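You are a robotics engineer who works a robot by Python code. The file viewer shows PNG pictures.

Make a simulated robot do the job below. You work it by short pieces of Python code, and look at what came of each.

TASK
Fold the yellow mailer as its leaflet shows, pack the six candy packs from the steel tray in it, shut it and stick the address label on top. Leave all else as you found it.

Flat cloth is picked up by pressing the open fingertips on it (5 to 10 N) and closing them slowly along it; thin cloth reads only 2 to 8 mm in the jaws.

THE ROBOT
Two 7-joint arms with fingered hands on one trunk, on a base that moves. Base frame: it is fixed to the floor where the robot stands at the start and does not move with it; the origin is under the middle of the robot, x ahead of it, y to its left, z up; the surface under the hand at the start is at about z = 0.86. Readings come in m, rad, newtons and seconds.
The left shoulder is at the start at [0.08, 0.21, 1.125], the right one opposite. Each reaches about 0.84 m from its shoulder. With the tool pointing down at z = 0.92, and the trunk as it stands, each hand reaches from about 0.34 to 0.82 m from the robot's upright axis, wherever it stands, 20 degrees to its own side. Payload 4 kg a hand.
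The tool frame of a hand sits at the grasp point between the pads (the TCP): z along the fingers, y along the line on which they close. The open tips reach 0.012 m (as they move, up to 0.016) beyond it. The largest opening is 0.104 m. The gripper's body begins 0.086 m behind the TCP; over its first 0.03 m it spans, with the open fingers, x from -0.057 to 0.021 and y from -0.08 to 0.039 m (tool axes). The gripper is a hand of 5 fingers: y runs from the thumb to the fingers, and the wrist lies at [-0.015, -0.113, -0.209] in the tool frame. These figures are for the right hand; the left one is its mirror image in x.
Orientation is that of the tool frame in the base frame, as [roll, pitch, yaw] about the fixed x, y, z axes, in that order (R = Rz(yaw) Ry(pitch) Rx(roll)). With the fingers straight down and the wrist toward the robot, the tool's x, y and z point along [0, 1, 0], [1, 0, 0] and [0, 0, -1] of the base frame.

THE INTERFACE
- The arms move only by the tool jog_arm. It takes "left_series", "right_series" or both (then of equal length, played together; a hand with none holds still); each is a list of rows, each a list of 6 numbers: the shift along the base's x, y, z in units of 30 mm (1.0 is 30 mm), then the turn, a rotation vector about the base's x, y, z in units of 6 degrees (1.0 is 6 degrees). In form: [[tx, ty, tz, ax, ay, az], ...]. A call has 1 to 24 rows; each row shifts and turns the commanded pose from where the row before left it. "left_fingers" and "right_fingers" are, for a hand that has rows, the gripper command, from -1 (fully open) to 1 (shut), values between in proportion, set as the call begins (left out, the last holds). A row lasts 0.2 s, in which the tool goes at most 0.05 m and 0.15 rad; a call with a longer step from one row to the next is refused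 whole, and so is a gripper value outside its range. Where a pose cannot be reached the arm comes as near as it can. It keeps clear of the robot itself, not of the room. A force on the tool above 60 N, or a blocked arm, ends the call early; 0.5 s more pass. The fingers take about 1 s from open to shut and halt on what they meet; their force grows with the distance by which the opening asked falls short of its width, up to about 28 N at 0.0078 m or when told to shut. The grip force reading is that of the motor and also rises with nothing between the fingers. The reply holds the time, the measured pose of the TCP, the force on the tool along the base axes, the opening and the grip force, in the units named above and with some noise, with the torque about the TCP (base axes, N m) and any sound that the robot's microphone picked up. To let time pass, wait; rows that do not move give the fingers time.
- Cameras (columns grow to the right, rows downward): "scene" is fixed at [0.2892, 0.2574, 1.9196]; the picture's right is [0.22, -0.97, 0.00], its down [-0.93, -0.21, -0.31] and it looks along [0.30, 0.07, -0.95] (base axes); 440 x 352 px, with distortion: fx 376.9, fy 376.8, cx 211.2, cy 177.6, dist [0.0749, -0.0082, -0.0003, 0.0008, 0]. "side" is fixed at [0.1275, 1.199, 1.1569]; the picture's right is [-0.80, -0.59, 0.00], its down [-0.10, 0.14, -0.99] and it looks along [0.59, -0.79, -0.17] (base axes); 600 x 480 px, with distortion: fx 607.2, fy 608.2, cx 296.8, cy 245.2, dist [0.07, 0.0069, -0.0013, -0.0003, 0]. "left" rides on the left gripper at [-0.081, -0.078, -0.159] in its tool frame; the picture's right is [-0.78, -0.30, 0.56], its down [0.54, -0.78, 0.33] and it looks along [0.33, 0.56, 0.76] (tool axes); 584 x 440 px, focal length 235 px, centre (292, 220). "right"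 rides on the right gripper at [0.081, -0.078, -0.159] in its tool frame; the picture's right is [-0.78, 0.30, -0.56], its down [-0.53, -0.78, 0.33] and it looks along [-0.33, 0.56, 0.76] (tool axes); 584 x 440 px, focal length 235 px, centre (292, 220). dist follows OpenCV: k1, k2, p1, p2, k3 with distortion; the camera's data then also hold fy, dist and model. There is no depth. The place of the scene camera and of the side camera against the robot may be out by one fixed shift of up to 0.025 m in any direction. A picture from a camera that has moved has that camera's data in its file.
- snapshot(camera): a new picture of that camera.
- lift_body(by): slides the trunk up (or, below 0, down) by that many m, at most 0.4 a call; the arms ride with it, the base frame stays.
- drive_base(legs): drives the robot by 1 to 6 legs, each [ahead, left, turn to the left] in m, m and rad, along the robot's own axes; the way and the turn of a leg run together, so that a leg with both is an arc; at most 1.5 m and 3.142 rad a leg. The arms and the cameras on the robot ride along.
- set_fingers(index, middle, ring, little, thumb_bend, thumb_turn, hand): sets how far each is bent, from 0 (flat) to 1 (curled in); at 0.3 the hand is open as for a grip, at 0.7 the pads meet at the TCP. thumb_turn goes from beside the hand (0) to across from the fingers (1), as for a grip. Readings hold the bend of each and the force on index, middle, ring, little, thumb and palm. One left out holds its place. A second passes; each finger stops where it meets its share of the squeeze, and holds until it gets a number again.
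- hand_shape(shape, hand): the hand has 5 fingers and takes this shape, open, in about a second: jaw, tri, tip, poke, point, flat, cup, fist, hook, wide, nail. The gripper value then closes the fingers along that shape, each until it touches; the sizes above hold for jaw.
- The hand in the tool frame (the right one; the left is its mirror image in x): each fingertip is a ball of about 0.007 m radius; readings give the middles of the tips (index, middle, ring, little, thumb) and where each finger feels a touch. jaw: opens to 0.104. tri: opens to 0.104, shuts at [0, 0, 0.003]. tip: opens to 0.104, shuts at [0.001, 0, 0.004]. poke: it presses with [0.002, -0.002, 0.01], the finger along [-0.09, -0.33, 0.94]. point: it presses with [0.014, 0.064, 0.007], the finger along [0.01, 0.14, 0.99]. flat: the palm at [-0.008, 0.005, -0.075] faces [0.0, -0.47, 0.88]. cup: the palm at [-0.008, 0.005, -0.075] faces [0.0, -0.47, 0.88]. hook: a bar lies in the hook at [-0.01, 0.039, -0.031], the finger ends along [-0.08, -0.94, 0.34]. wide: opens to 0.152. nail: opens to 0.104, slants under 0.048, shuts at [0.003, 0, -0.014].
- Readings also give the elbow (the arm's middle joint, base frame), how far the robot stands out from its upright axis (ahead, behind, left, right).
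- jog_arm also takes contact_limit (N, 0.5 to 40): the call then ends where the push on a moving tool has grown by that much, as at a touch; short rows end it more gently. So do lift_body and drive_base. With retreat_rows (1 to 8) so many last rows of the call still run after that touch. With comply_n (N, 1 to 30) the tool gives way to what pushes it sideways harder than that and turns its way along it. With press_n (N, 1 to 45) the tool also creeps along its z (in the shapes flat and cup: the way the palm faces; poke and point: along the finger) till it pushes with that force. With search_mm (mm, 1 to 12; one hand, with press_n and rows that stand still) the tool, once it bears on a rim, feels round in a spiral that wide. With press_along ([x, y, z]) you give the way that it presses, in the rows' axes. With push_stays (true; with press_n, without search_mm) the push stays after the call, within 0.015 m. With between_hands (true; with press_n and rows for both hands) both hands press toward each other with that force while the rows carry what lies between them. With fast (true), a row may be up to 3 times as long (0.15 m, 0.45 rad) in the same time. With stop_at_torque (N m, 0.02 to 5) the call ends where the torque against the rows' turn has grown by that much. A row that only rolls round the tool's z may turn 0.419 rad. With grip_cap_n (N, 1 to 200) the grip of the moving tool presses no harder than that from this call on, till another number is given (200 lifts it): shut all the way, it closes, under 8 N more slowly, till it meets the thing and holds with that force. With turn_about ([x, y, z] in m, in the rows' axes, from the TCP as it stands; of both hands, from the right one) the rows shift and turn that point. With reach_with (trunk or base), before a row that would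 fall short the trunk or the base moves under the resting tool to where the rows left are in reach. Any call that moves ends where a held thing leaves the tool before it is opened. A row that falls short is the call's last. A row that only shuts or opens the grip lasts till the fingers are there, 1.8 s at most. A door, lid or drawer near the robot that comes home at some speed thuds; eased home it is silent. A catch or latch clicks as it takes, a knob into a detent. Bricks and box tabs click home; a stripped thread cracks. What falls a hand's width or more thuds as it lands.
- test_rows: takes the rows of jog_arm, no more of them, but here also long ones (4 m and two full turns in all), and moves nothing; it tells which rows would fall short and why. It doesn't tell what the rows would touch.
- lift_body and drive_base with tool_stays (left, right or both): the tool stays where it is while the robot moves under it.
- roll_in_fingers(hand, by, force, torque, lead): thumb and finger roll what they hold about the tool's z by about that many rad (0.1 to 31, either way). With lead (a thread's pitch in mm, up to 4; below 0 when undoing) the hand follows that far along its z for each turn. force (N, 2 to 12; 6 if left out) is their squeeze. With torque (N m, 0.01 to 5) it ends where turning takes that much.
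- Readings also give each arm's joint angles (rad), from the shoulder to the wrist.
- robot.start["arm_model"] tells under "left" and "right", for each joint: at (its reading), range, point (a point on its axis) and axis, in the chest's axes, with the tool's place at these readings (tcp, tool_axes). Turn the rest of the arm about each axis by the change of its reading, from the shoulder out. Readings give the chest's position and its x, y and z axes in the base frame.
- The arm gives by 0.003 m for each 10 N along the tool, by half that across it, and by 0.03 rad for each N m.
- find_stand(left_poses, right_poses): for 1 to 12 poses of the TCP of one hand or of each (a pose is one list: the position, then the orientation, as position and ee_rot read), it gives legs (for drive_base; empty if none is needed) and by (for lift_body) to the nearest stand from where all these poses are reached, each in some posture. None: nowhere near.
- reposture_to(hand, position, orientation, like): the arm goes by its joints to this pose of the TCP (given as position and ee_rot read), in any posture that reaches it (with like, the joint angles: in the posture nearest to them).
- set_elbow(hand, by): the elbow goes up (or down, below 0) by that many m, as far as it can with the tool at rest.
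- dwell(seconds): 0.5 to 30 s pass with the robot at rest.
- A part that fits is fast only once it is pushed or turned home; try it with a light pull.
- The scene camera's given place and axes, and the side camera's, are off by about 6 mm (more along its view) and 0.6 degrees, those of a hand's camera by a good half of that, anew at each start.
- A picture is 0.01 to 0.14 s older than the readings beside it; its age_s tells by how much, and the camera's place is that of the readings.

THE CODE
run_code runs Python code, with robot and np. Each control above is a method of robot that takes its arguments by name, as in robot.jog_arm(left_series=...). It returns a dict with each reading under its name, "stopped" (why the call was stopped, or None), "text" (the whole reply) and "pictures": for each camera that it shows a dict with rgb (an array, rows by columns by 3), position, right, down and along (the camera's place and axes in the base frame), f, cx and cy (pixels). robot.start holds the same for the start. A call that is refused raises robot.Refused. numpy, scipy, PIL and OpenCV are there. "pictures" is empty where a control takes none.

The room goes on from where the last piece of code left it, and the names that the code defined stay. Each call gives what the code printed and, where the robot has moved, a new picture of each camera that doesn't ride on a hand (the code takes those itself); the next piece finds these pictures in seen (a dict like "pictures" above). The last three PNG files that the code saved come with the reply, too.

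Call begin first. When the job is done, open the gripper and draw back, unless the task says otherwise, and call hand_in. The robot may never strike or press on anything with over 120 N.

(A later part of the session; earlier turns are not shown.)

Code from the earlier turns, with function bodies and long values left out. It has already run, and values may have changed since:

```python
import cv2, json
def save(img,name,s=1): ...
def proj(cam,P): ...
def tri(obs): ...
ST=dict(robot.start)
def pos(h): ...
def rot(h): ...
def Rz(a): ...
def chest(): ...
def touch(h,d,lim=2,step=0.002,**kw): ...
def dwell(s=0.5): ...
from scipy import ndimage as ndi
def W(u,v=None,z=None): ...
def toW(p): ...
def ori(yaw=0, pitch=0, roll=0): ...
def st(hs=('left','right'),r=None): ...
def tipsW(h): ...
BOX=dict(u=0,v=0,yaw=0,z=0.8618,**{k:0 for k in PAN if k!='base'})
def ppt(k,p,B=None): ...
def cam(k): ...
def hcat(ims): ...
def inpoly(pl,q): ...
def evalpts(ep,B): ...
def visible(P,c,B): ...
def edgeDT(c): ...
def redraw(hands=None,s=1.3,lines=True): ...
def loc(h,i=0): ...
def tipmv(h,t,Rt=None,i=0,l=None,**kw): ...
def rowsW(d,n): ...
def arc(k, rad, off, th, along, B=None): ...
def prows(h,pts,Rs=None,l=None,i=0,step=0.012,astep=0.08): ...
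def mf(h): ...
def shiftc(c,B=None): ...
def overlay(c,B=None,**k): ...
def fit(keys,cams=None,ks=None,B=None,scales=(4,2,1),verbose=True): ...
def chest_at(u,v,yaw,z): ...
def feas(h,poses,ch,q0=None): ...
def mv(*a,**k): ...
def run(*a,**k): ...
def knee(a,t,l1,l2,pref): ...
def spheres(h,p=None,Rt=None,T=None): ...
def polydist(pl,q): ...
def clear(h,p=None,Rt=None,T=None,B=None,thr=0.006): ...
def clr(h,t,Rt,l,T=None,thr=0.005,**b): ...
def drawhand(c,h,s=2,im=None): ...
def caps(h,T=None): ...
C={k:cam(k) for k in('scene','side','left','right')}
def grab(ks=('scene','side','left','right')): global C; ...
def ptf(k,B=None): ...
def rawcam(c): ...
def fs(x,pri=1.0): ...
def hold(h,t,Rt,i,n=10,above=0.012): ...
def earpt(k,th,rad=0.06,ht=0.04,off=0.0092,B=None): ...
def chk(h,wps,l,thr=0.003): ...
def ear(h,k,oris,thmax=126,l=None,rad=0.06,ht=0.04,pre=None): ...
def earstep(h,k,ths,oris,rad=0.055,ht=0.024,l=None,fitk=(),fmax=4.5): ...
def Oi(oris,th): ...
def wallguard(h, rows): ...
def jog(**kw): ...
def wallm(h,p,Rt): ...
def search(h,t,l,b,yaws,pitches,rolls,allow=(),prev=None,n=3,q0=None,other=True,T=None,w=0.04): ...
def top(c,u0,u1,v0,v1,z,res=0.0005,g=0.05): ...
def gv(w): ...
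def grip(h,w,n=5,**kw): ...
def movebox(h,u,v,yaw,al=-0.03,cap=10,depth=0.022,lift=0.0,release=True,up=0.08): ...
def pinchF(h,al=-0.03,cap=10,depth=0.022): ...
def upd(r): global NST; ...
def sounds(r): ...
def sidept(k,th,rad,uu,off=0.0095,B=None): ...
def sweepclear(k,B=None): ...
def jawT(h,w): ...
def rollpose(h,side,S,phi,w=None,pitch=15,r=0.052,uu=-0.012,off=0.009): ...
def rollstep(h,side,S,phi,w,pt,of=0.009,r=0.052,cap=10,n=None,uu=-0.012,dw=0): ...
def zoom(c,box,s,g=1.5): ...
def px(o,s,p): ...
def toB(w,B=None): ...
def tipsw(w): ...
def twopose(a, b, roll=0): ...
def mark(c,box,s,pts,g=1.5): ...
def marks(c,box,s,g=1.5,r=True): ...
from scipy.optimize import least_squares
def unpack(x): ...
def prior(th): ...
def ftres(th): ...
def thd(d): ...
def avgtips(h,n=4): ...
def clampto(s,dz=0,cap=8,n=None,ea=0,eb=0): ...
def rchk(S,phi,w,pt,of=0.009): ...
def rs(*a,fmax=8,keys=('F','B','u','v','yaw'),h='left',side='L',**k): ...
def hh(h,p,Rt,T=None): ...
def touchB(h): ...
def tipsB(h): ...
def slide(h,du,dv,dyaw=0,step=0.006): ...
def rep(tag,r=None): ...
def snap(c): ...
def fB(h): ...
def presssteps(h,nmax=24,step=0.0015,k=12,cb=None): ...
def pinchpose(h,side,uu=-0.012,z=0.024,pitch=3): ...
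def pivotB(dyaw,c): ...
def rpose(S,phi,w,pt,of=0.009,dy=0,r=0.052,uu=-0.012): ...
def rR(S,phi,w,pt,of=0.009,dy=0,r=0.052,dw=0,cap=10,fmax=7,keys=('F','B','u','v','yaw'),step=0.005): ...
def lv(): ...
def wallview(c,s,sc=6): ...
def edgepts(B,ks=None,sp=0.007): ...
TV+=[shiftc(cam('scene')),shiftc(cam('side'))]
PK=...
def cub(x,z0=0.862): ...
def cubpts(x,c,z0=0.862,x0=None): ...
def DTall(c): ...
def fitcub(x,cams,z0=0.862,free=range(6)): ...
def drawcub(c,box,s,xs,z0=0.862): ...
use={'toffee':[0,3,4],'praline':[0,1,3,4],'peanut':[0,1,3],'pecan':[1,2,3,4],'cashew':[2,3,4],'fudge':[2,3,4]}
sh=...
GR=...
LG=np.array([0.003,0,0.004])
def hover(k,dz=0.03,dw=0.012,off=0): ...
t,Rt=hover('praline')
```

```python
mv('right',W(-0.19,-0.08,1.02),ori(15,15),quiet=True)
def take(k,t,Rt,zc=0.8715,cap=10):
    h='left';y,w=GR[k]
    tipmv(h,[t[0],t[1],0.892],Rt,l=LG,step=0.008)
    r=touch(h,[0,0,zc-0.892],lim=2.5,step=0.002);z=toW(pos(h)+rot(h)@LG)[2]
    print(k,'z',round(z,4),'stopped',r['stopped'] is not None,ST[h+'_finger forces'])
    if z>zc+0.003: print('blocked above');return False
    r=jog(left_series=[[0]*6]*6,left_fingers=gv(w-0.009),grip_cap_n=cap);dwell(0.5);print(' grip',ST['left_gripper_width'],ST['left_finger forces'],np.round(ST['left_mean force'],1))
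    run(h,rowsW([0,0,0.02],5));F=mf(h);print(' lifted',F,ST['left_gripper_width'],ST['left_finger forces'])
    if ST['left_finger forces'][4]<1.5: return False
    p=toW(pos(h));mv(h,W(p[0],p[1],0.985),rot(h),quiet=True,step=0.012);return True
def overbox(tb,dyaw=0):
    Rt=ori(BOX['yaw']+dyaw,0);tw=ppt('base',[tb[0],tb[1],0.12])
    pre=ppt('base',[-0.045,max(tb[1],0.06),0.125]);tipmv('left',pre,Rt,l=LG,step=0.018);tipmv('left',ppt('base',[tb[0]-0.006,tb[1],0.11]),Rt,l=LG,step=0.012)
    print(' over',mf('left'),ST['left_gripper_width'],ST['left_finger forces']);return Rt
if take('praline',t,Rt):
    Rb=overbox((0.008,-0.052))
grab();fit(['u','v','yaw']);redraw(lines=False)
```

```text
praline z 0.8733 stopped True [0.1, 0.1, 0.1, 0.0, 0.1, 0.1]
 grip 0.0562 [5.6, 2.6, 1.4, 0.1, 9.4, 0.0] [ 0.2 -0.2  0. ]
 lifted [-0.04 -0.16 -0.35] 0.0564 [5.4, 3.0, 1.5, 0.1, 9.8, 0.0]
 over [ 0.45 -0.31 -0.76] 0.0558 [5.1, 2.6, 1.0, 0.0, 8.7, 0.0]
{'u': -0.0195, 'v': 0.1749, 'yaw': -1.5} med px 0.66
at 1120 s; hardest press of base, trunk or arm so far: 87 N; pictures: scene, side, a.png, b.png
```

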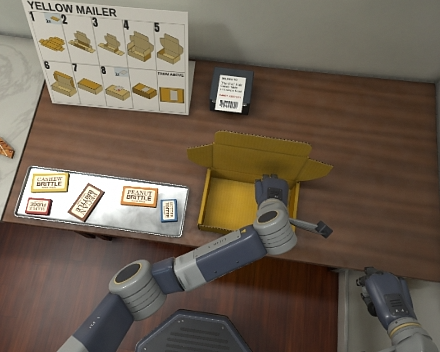

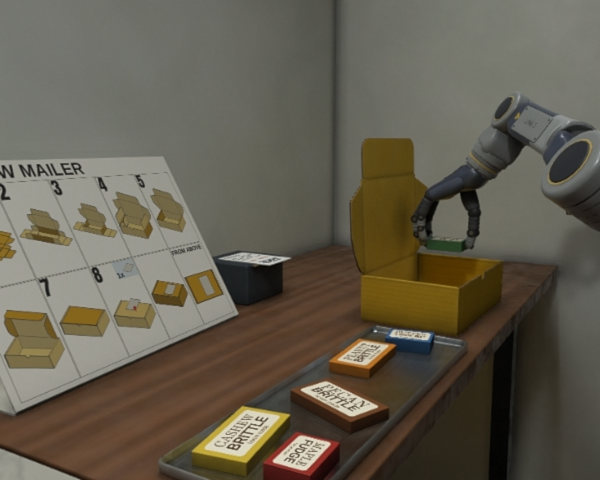

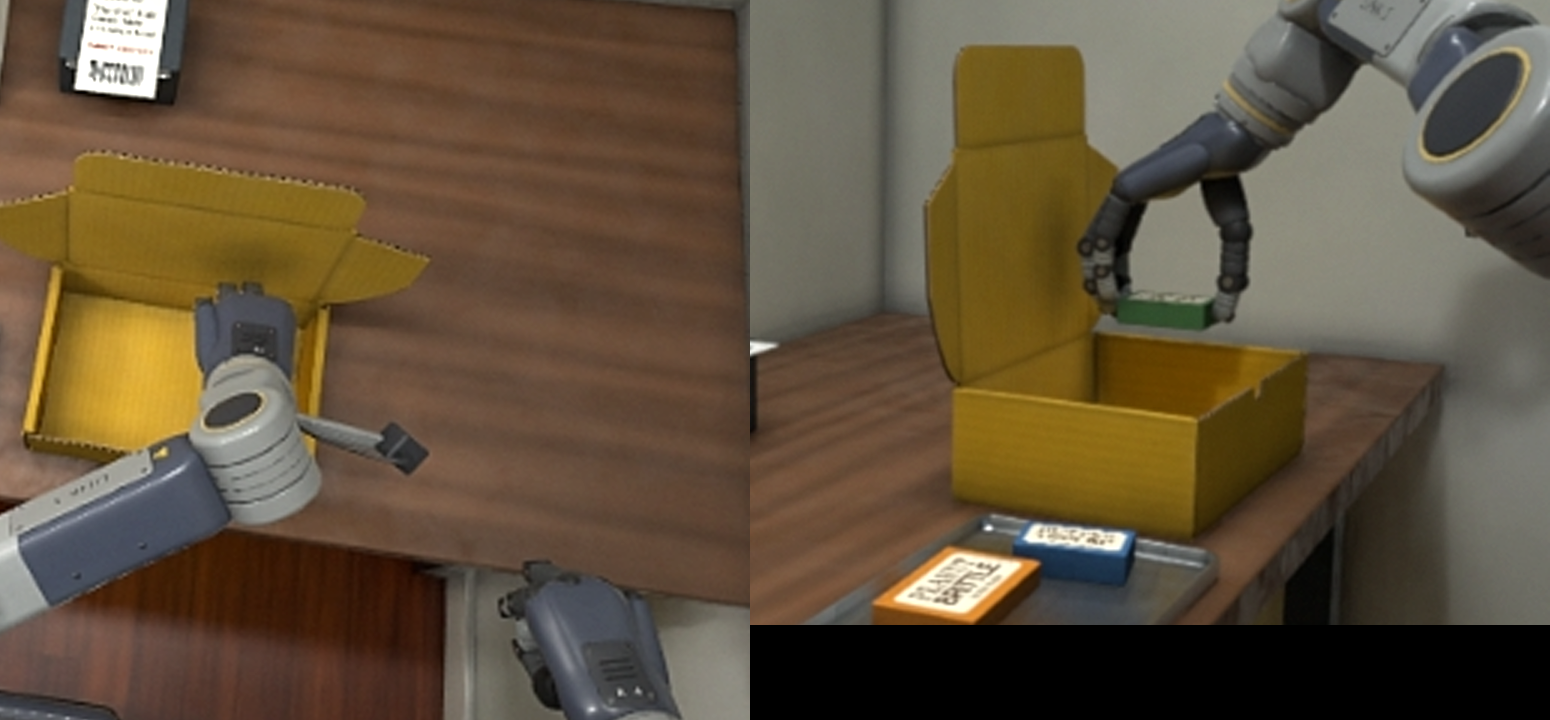

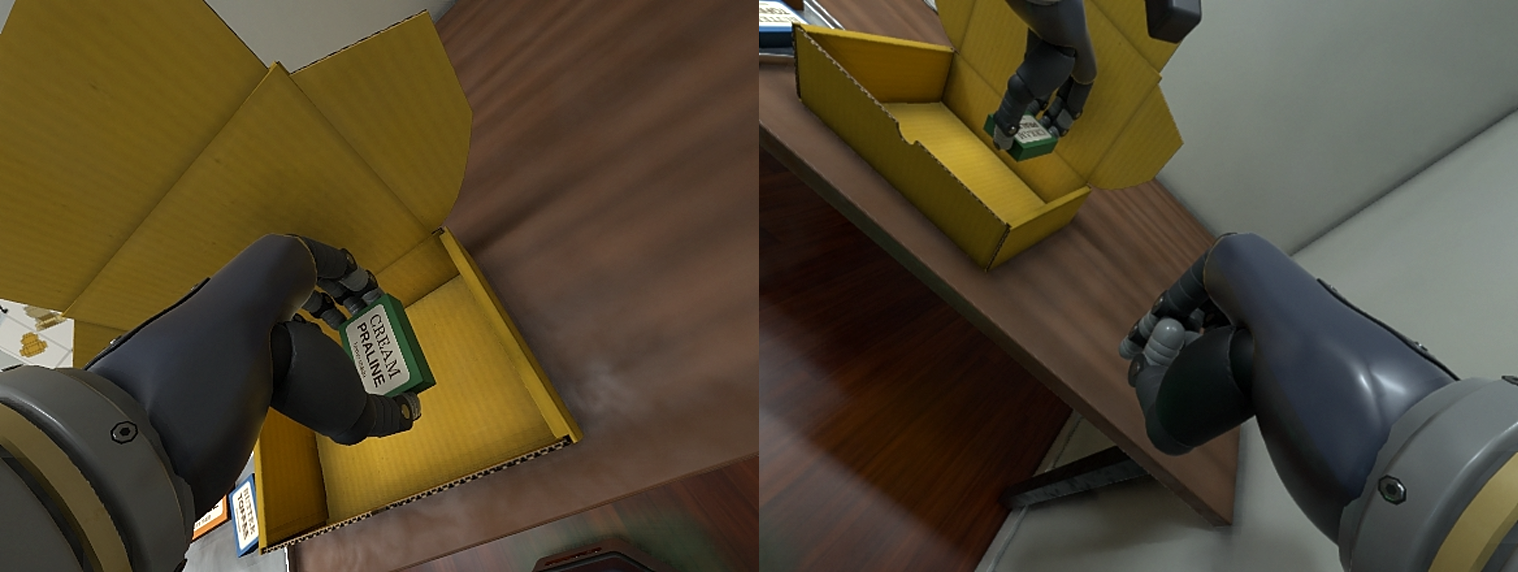

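```python
def put(k,tb,zbase,Rb,hg=0.0115):
    h='left';w=GR[k][1];tw=ppt('base',[tb[0],tb[1],0]);tw[2]=zbase+hg
    tipmv(h,tw+[0,0,0.008],Rb,l=LG,step=0.01);F=mf(h)
    r=touch(h,[0,0,-0.016],lim=2.0,step=0.001);z=toW(pos(h)+rot(h)@LG)[2];print(k,'pre',F,'z-exp',round(z-tw[2],4),'stopped',r['stopped'] is not None,mf(h))
    jog(left_series=[[0]*6]*4,left_fingers=gv(w+0.010));print(' open',ST['left_gripper_width'],ST['left_finger forces'])
    run(h,rowsW([0,0,0.025],5));tipmv(h,ppt('base',[tb[0]-0.02,tb[1],0.115]),Rb,l=LG,step=0.014)
put('praline',(0.008,-0.052),0.8635,Rb)
ci=cam('left')
tipmv('left',ppt('base',[-0.06,0.10,0.125]),Rb,l=LG,step=0.02)
mv('left',W(-0.09,0.55,0.985),ori(-45,0),quiet=True)
t,Rt=hover('fudge')
grab();print(np.round(tipsW('left'),4))
save(hcat([marks(C['left'],(220,160,440,400),3,1.1),zoom(ci,(220,160,480,400),3,1.3)]),'a.png')
```

```text
praline pre [-0.07  0.09 -0.51] z-exp -0.0019 stopped True [0.14 0.47 0.83]
 open 0.0729 [0.0, 0.1, 0.0, 0.0, 0.0, 0.0]
[[-0.0954  0.7077  0.9027]
 [-0.078   0.7089  0.9027]
 [-0.0626  0.7095  0.9074]
 [-0.0466  0.7089  0.9215]
 [-0.0959  0.7973  0.9051]]
at 1141 s; hardest press of base, trunk or arm so far: 87 N; pictures: scene, side, a.png
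```

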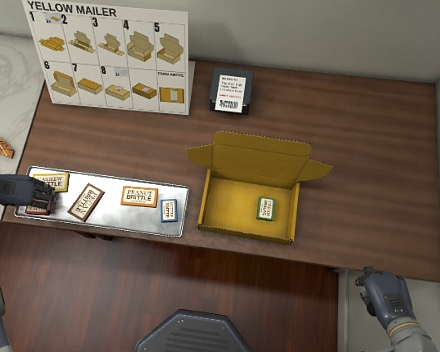

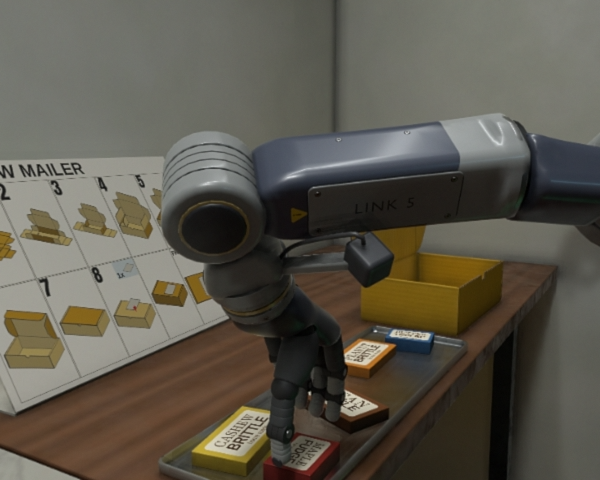

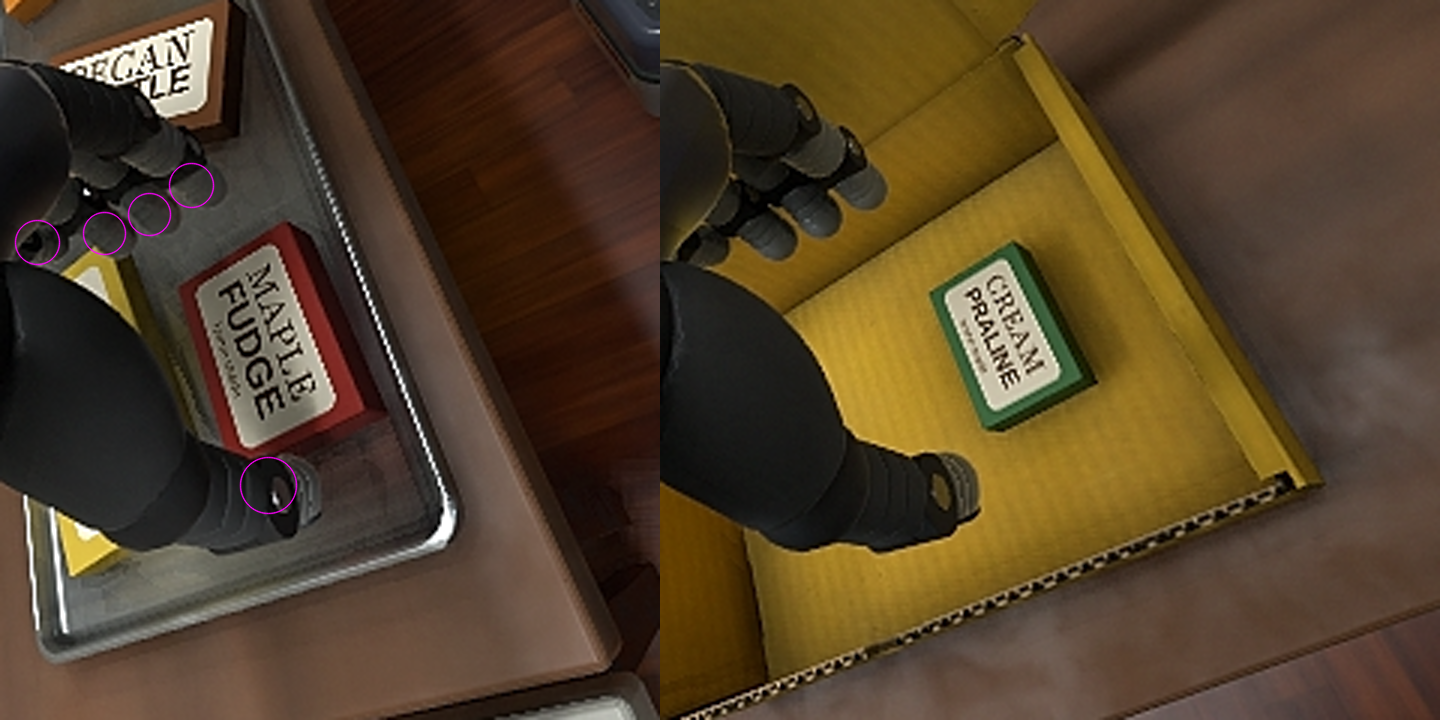

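```python
if take('fudge',t,Rt,zc=0.8725):
    mv('left',W(-0.09,0.55,0.985),ori(-45,0),quiet=True)
    Rb=overbox((0.008,-0.052));put('fudge',(0.008,-0.052),0.8825,Rb,hg=0.0105)
    ci=cam('left')
    tipmv('left',ppt('base',[-0.06,0.10,0.125]),Rb,l=LG,step=0.02)
    t,Rt=hover('peanut',dw=0.010,off=-0.002)
grab();print(np.round(tipsW('left'),4))
save(hcat([marks(C['left'],(220,160,440,400),3,1.1),zoom(ci,(220,160,480,400),3,1.3)]),'a.png');save(marks(C['side'],(290,290,480,420),5,1.3),'b.png')
```

```text
fudge z 0.8724 stopped False [0.0, 1.6, 0.0, 0.1, 0.0, 0.0]
 grip 0.0571 [5.4, 3.1, 1.5, 0.0, 9.9, 0.1] [ 0.1 -0.8  1.5]
 lifted [-0.1  0.2 -0.2] 0.0566 [5.1, 2.1, 1.8, 0.0, 8.9, 0.0]
 over [-0.1   0.41 -0.79] 0.0565 [4.8, 2.6, 1.4, 0.0, 8.6, 0.0]
fudge pre [ 0.01  0.02 -0.75] z-exp -0.0034 stopped True [ 0.23  0.01 -0.19]
 open 0.0714 [0.0, 0.1, 0.1, 0.1, 0.0, 0.1]
[[ 0.0093  0.4742  0.9039]
 [ 0.0096  0.4922  0.9043]
 [ 0.009   0.5087  0.9076]
 [ 0.012   0.5241  0.92  ]
 [-0.071   0.4761  0.9058]]
at 1178 s; hardest press of base, trunk or arm so far: 87 N; pictures: scene, side, a.png, b.png
```

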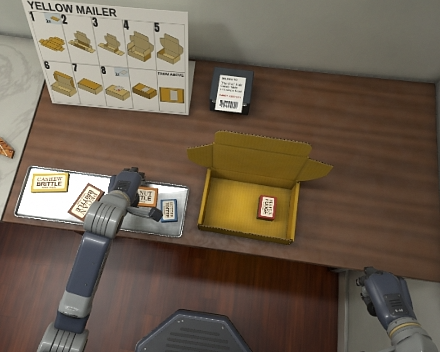

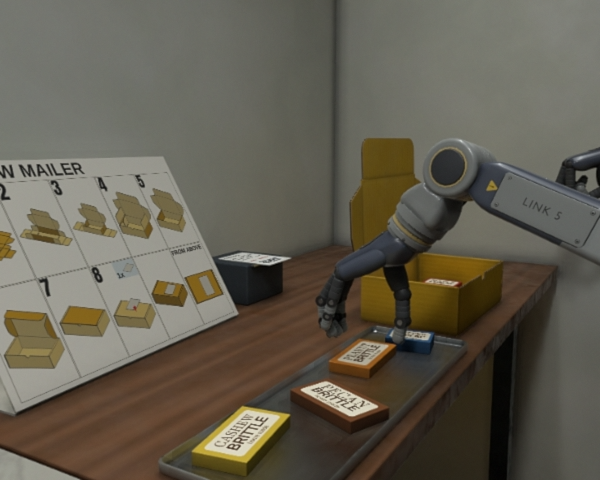

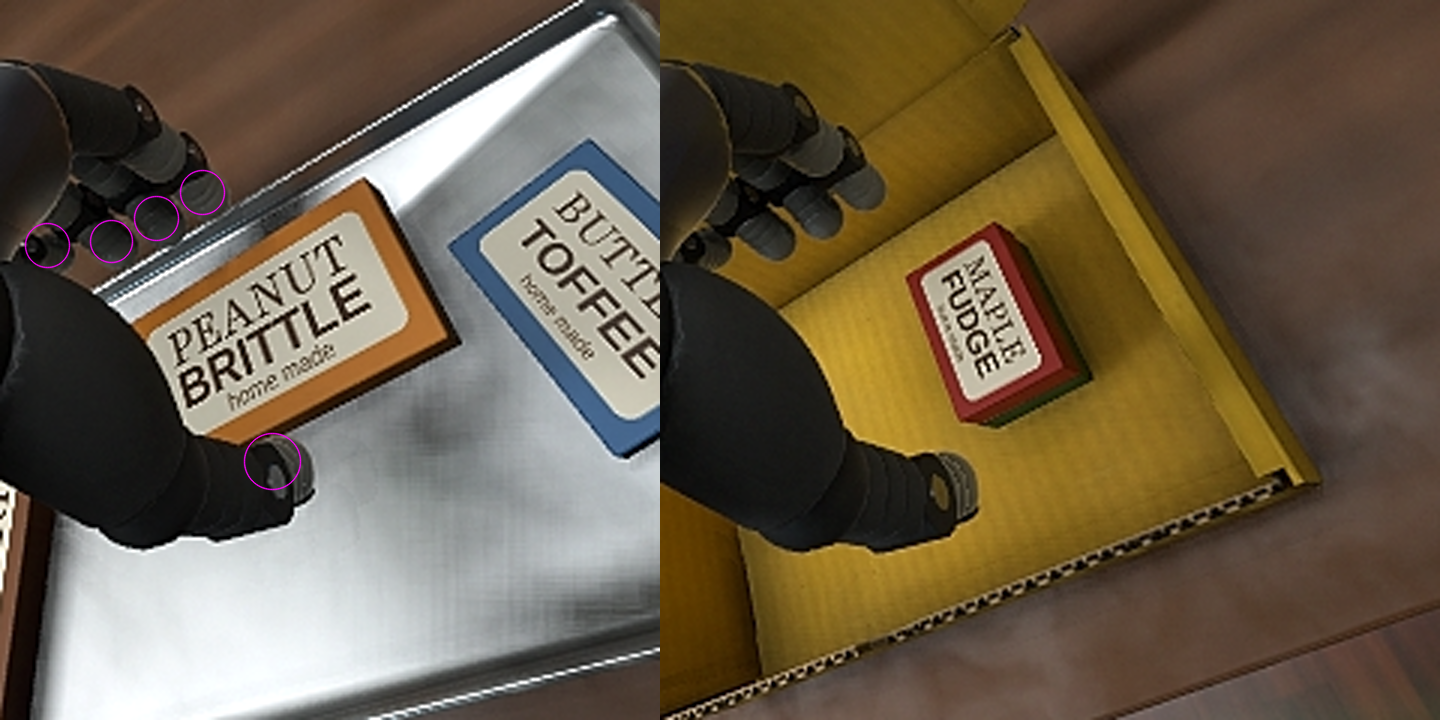

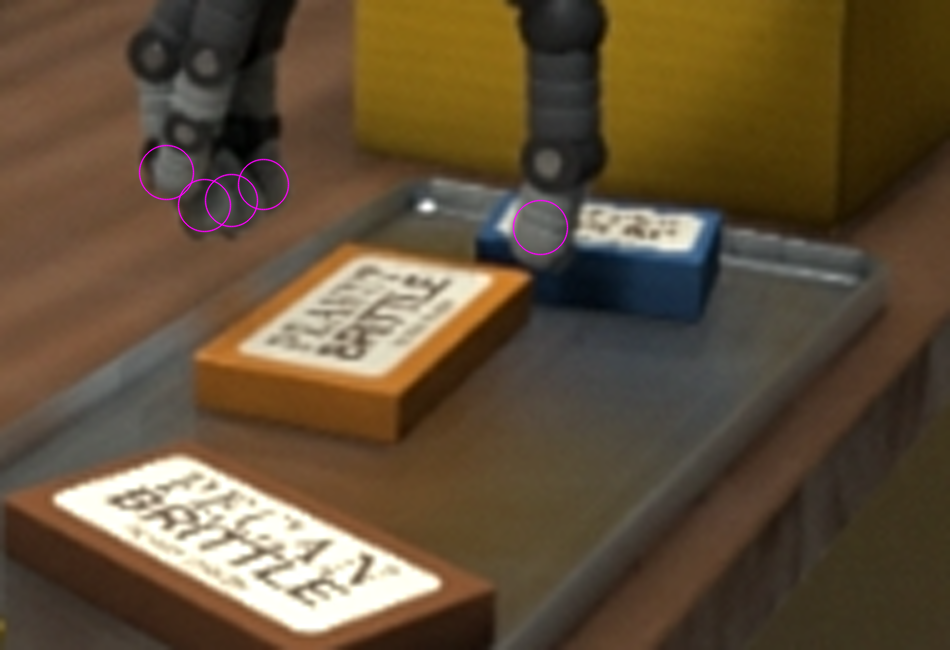

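```python
if take('peanut',t+[0.001,0,0],Rt,zc=0.872):
    Rb=overbox((0.010,0.032));put('peanut',(0.010,0.032),0.8635,Rb,hg=0.009)
    ci=cam('left')
    tipmv('left',ppt('base',[-0.06,0.12,0.125]),Rb,l=LG,step=0.02)
    t,Rt=hover('toffee')
grab();print(np.round(tipsW('left'),4))
save(hcat([marks(C['left'],(220,160,440,400),3,1.1),zoom(ci,(220,160,480,400),3,1.3)]),'a.png')
```

```text
peanut z 0.8722 stopped False [0.1, 0.0, 0.1, 0.1, 0.1, 0.0]
 grip 0.0491 [5.3, 3.3, 1.1, 0.0, 10.5, 0.0] [0.7 0.2 0.4]
 lifted [ 0.28  0.25 -0.8 ] 0.049 [5.2, 3.3, 1.4, 0.1, 10.0, 0.1]
 over [-0.01  0.23 -0.86] 0.049 [5.3, 2.9, 1.4, 0.0, 9.5, 0.0]
peanut pre [ 0.2  -0.23 -0.56] z-exp -0.0008 stopped True [-0.08 -0.02 -0.25]
 open 0.0647 [0.0, 0.0, 0.1, 0.0, 0.1, 0.0]
[[-0.0155  0.3888  0.9009]
 [-0.019   0.4052  0.9005]
 [-0.021   0.4219  0.905 ]
 [-0.0261  0.4352  0.9167]
 [-0.1041  0.3779  0.9011]]
at 1209 s; hardest press of base, trunk or arm so far: 87 N; pictures: scene, side, a.png
```

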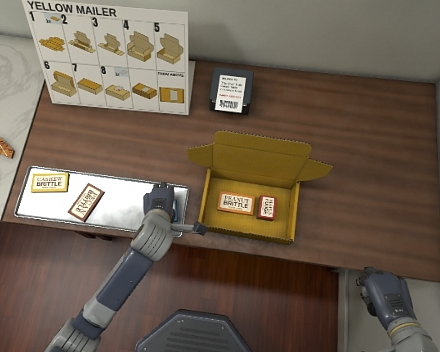

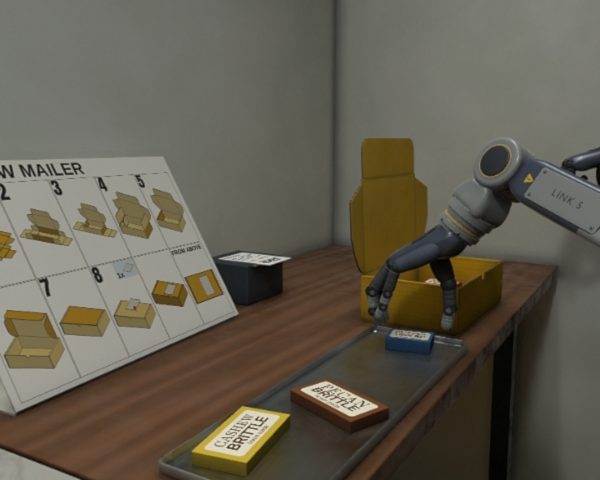

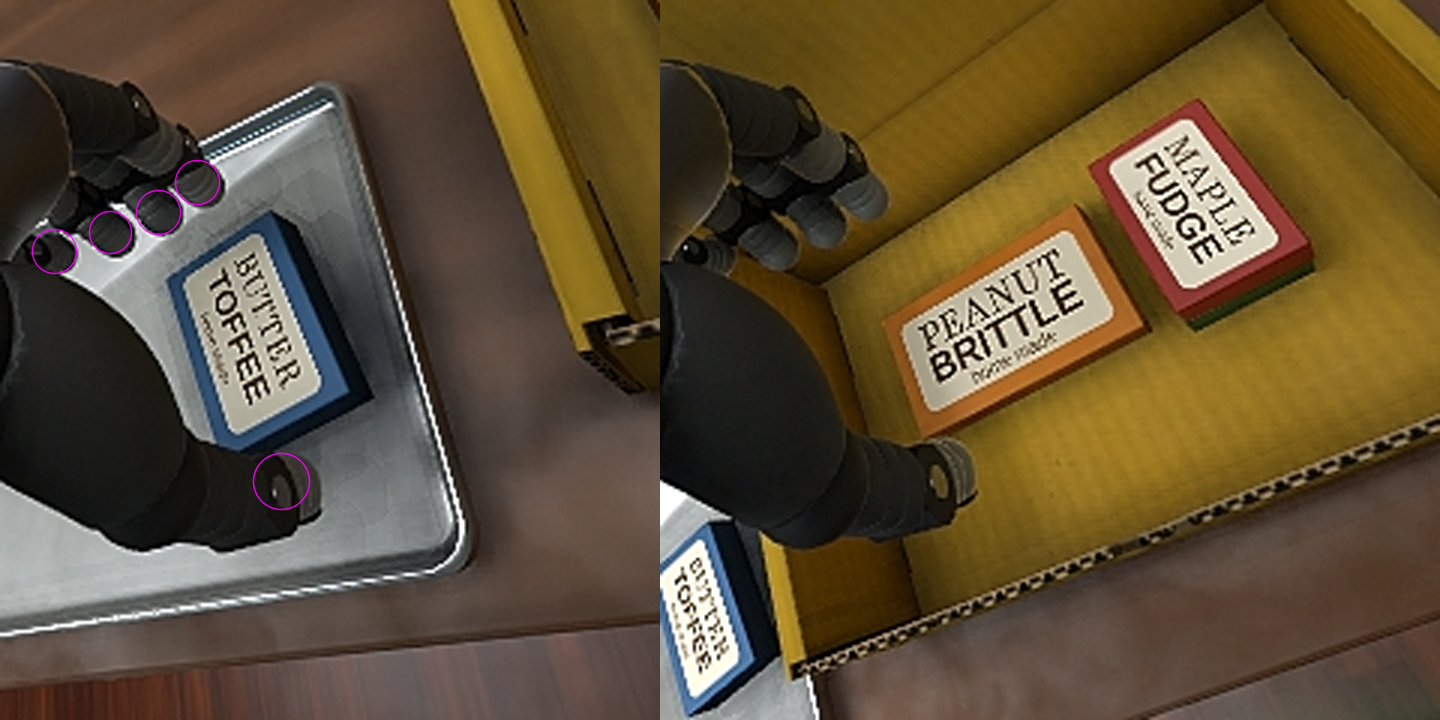

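```python
if take('toffee',t,Rt,zc=0.8725):
    Rb=overbox((0.008,-0.052));put('toffee',(0.008,-0.052),0.8995,Rb,hg=0.0105)
    ci=cam('left')
    tipmv('left',ppt('base',[-0.06,0.10,0.125]),Rb,l=LG,step=0.02)
    mv('left',W(-0.08,0.5,0.985),ori(30,0),quiet=True)
    t,Rt=hover('pecan')
grab();print(np.round(tipsW('left'),4));st(('left',))
save(hcat([marks(C['left'],(220,160,440,400),3,1.1),zoom(ci,(220,160,480,400),3,1.3)]),'a.png')
```

```text
toffee z 0.8752 stopped False [0.0, 0.0, 0.0, 0.1, 0.0, 0.1]
 grip 0.0562 [4.8, 3.6, 1.5, 0.0, 9.8, 0.0] [0.2 0.1 0.4]
 lifted [ 0.15 -0.23 -0.43] 0.0559 [4.6, 3.5, 1.4, 0.0, 9.6, 0.0]
 over [ 0.03  0.19 -0.4 ] 0.0561 [4.4, 3.4, 1.2, 0.0, 9.1, 0.0]
toffee pre [-0.04  0.22 -0.46] z-exp 0.0001 stopped True [-0.13  0.26  0.96]
 open 0.0723 [0.0, 0.0, 0.1, 0.1, 0.0, 0.0]
[[-0.0364  0.6565  0.9002]
 [-0.0525  0.6634  0.9003]
 [-0.0685  0.671   0.9035]
 [-0.0809  0.6778  0.9166]
 [-0.0729  0.5843  0.9017]]
  left tcpW [-0.0574  0.6222  0.9038] F [ 0.2 -0.4 -0.2] ff [0.0, 0.0, 0.0, 0.0, 0.1, 0.1] w 0.0671 elbW [-0.4   0.55  1.  ] q [ 0.43  0.47 -0.49  1.48 -0.39 -1.64  1.14]
at 1242 s; hardest press of base, trunk or arm so far: 87 N; pictures: scene, side, a.png
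```

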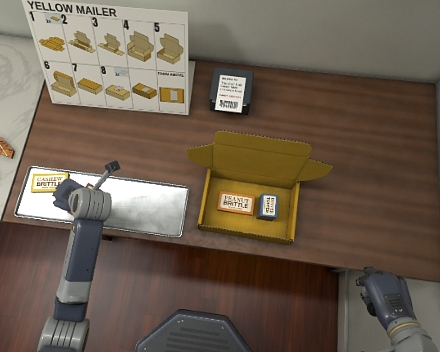

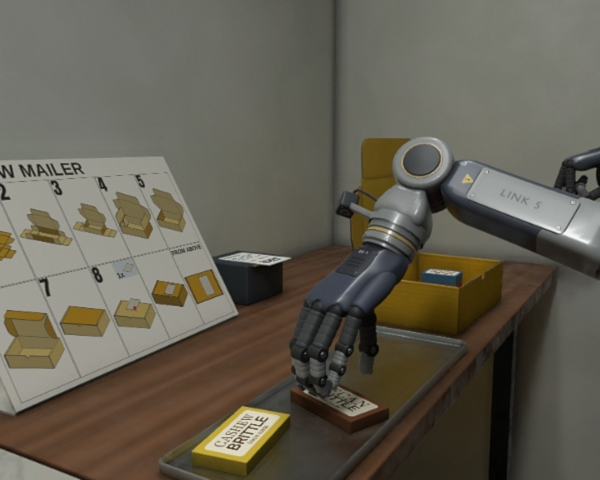

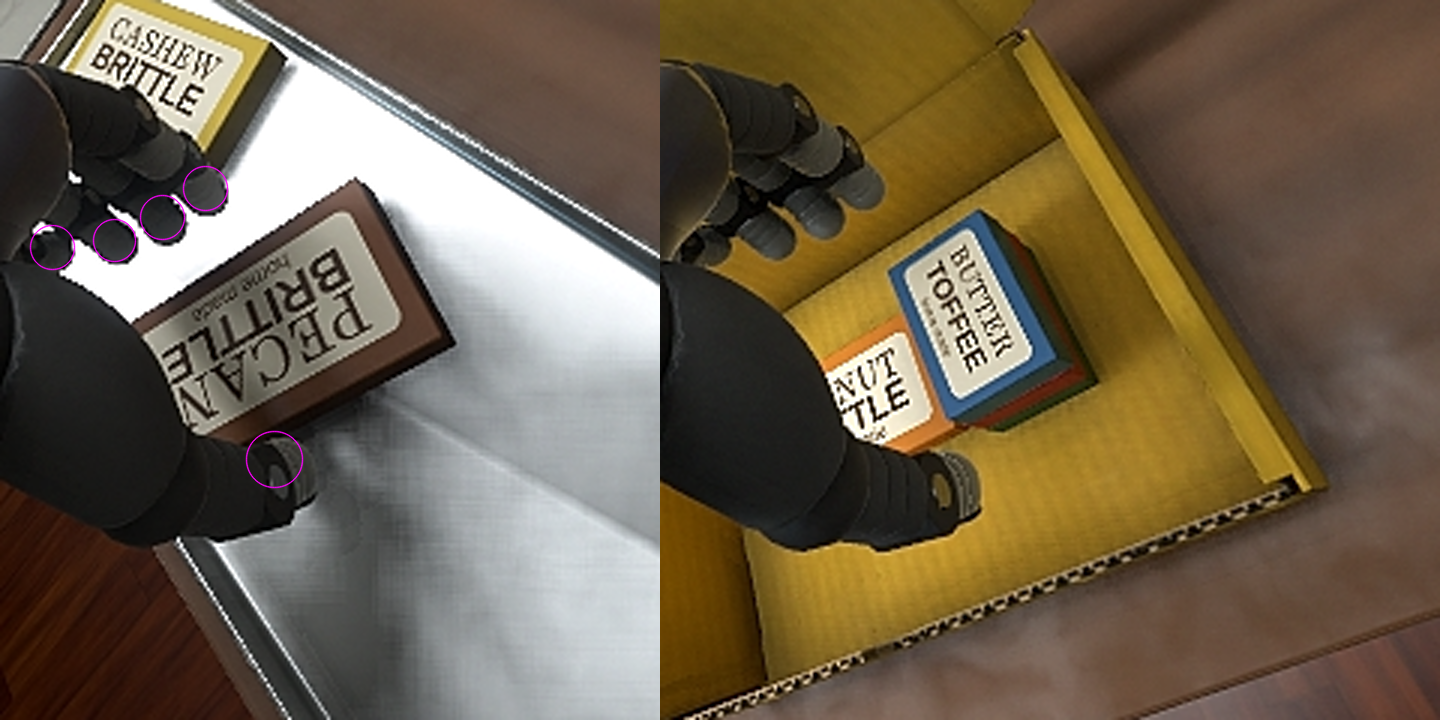

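```python
if take('pecan',t,Rt,zc=0.8715):
    mv('left',W(-0.08,0.48,0.985),ori(30,0),quiet=True)
    Rb=overbox((0.010,0.034));put('pecan',(0.010,0.034),0.8765,Rb,hg=0.009)
    ci=cam('left')
    tipmv('left',ppt('base',[-0.06,0.12,0.125]),Rb,l=LG,step=0.02)
    mv('left',W(-0.07,0.55,0.985),ori(5,0),quiet=True)
    t,Rt=hover('cashew',dw=0.016,off=-0.003)
grab();print(np.round(tipsW('left'),4));st(('left',))
save(hcat([marks(C['left'],(220,160,440,400),3,1.1),zoom(ci,(220,160,480,400),3,1.3)]),'a.png');save(marks(C['side'],(140,330,360,480),5,1.3),'b.png')
```

```text
pecan z 0.8718 stopped False [0.0, 0.0, 0.0, 0.1, 0.1, 0.0]
 grip 0.0493 [5.3, 2.9, 1.6, 0.1, 9.4, 0.0] [-0.3  0.  -0. ]
 lifted [-0.14  0.03 -0.92] 0.0489 [5.3, 2.8, 1.3, 0.1, 9.5, 0.1]
 over [ 0.4  -0.25 -0.57] 0.0493 [4.9, 3.5, 1.7, 0.0, 10.1, 0.1]
pecan pre [-0.06 -0.06 -0.54] z-exp 0.0002 stopped True [-0.34  0.24 -0.1 ]
 open 0.066 [0.0, 0.0, 0.0, 0.0, 0.0, 0.0]
[[ 0.021   0.7376  0.9016]
 [ 0.0195  0.7545  0.9018]
 [ 0.0161  0.7708  0.9051]
 [ 0.015   0.7851  0.9188]
 [-0.0636  0.7283  0.9026]]
  left tcpW [-0.0218  0.7362  0.9057] F [ 0.5 -0.   0.1] ff [0.1, 0.0, 0.0, 0.0, 0.0, 0.0] w 0.0724 elbW [-0.4   0.62  1.02] q [ 0.84  0.62 -0.41  1.25  0.41 -1.2  -0.28]
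at 1279 s; hardest press of base, trunk or arm so far: 87 N; pictures: scene, side, a.png, b.png
```

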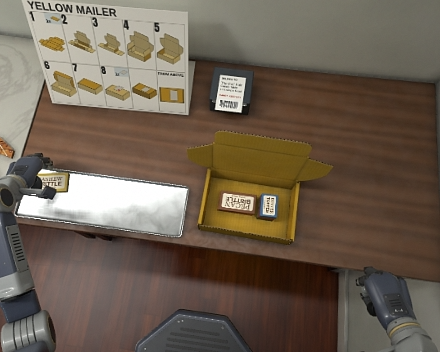

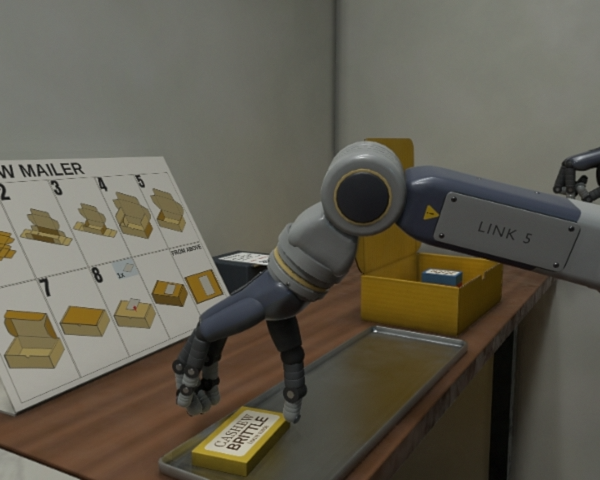

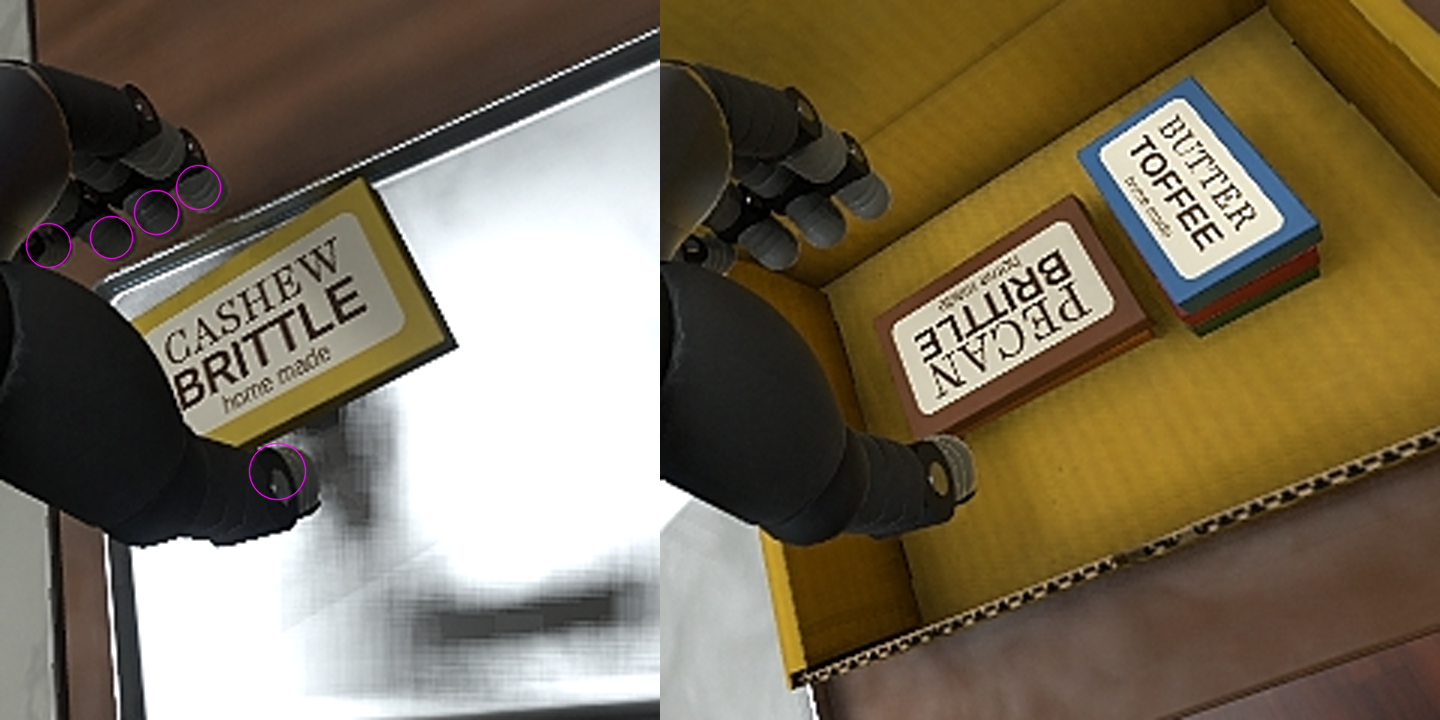

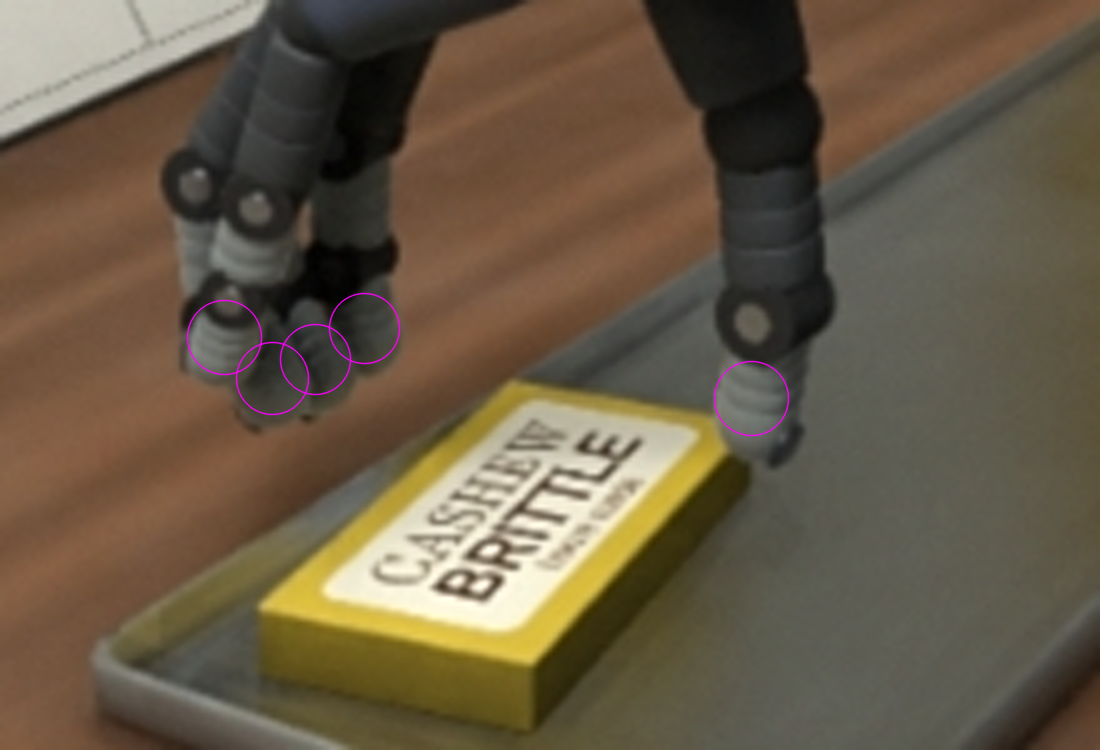

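```python
tipmv('left',[t[0],t[1],0.886],Rt,l=LG,step=0.006)
r=touch('left',[0,0,-0.014],lim=1.5,step=0.001);print(r['stopped'] is not None,np.round(tipsW('left')[[0,1,4]],4),mf('left'),ST['left_finger forces'])
p=toW(pos('left')+rot('left')@LG);d=Rz(GR['cashew'][0])@[-1,0,0]
pts=[p+d*0.006+[0,0,0.0003],np.r_[(p+d*0.012)[:2],0.8745],np.r_[(p+d*0.022)[:2],0.8725]]
run('left',prows('left',pts,Rt,LG,step=0.002),contact_limit=4);print(np.round(tipsW('left')[[0,1,4]],4),mf('left'),ST['left_finger forces'])
grab();x=PK['cashew'].copy();x[:2]+=d[:2]*0.016
x,e=fitcub(x,[shiftc(C['side']),C['left']],free=(0,1,2));print(np.round(x,4),e)
save(hcat([drawcub(C['left'],(220,160,440,400),3,[x]),drawcub(shiftc(C['side']),(140,330,360,480),4,[x])]),'a.png')
```

```text
True [[ 0.0213  0.7412  0.8791]
 [ 0.0199  0.7581  0.8792]
 [-0.0634  0.7327  0.8802]] [-0.2   0.07  0.03] [0.0, 0.1, 0.0, 0.0, 0.0, 0.1]
[[ 1.500e-03  7.384e-01  8.741e-01]
 [-8.000e-04  7.555e-01  8.736e-01]
 [-8.390e-02  7.292e-01  8.738e-01]] [ 0.2  -0.22  0.14] [0.1, 0.1, 0.0, 0.0, 0.0, 0.0]
[-3.53000e-02  7.37800e-01  9.97563e+01  1.00000e-01  5.56000e-02
  8.75000e-01] 0.39662102798940485
at 1286 s; hardest press of base, trunk or arm so far: 87 N; pictures: scene, side, a.png
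```

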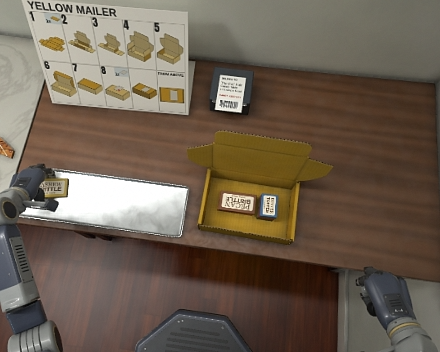

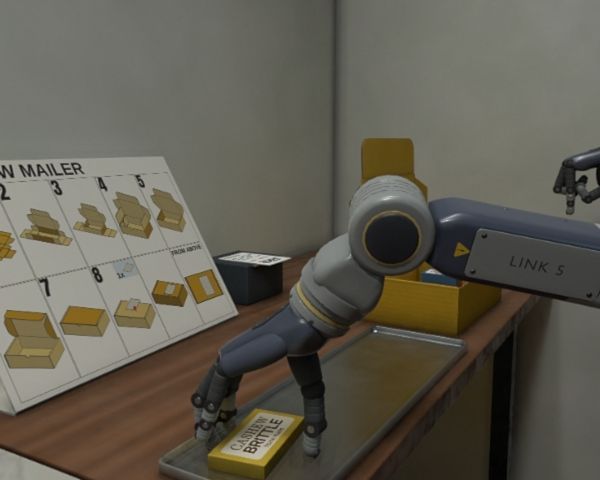

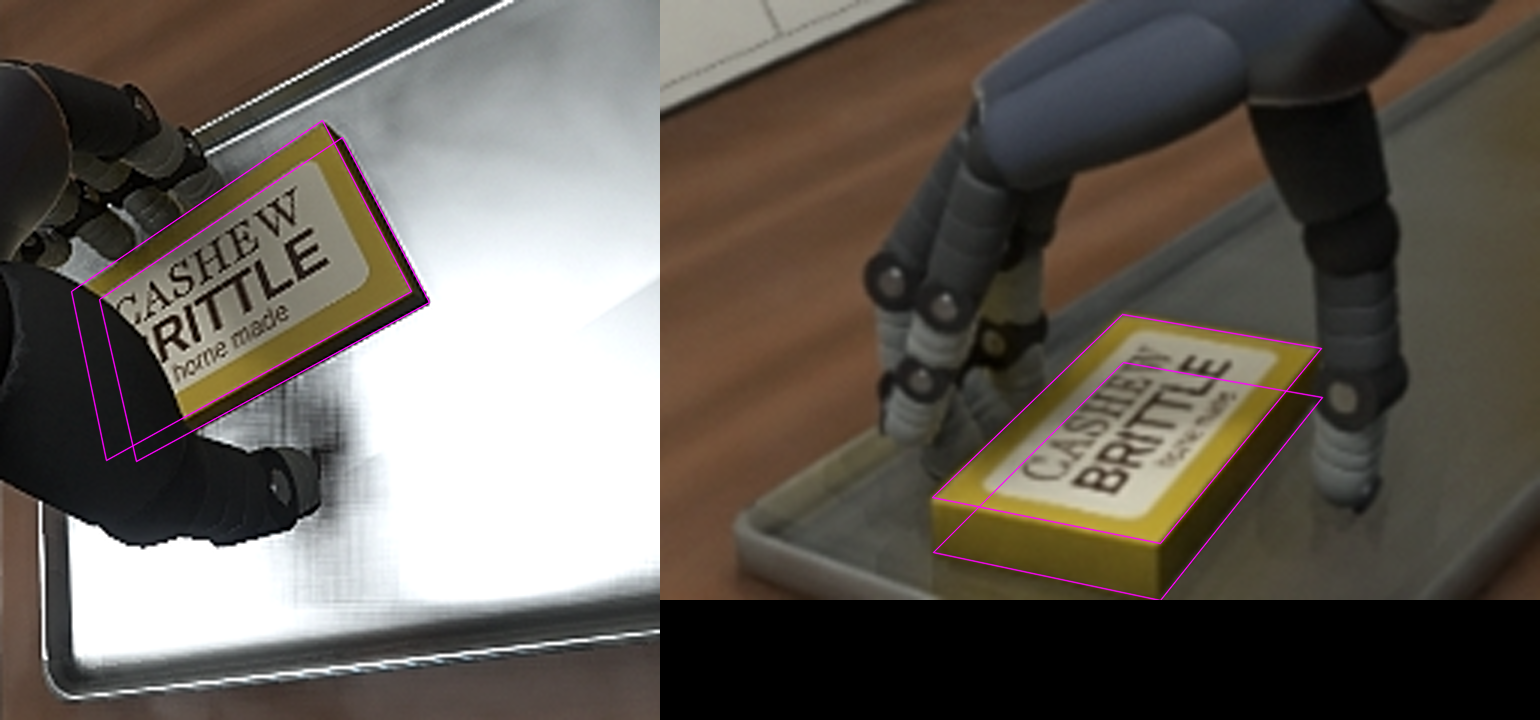

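```python
PK['cashew']=x
tt=np.array([x[0]-0.003,x[1],0.874]);tipmv('left',tt,Rt,l=LG,step=0.004)
r=touch('left',[0,0,-0.003],lim=2,step=0.001);z=toW(pos('left')+rot('left')@LG)[2];print(z)
r=jog(left_series=[[0]*6]*6,left_fingers=gv(0.046),grip_cap_n=10);dwell(0.5);print(ST['left_gripper_width'],ST['left_finger forces'])
run('left',rowsW([0,0,0.02],5));print(mf('left'),ST['left_gripper_width'],ST['left_finger forces'])
if ST['left_finger forces'][4]>3:
    p=toW(pos('left'));mv('left',W(p[0],p[1],0.985),rot('left'),quiet=True,step=0.012)
    mv('left',W(-0.07,0.5,0.985),ori(5,0),quiet=True)
    Rb=overbox((0.010,0.034));put('cashew',(0.010,0.034),0.890,Rb,hg=z-0.862)
    mv('left',W(-0.15,0.33,1.03),ori(-25,15),quiet=True)
grab();fit(['u','v','yaw','lid','dL','dR']);redraw(lines=False)
```

```text
0.8733030154431908
0.0491 [6.9, 2.8, 1.6, 0.0, 9.1, 0.0]
[ 0.25 -0.09 -0.85] 0.0491 [5.0, 2.8, 1.5, 0.1, 9.2, 0.0]
 over [-0.15 -0.08 -0.79] 0.0488 [5.0, 2.7, 1.3, 0.0, 9.2, 0.0]
cashew pre [ 0.12 -0.09 -0.85] z-exp -0.0025 stopped True [-0.32  0.04  0.31]
 open 0.066 [0.0, 0.0, 0.0, 0.0, 0.0, 0.0]
{'u': -0.0201, 'v': 0.1764, 'yaw': -1.6, 'lid': -1.8, 'dL': 10.5, 'dR': -0.8} med px 0.5
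at 1315 s; hardest press of base, trunk or arm so far: 87 N; pictures: scene, side, a.png, b.png
```

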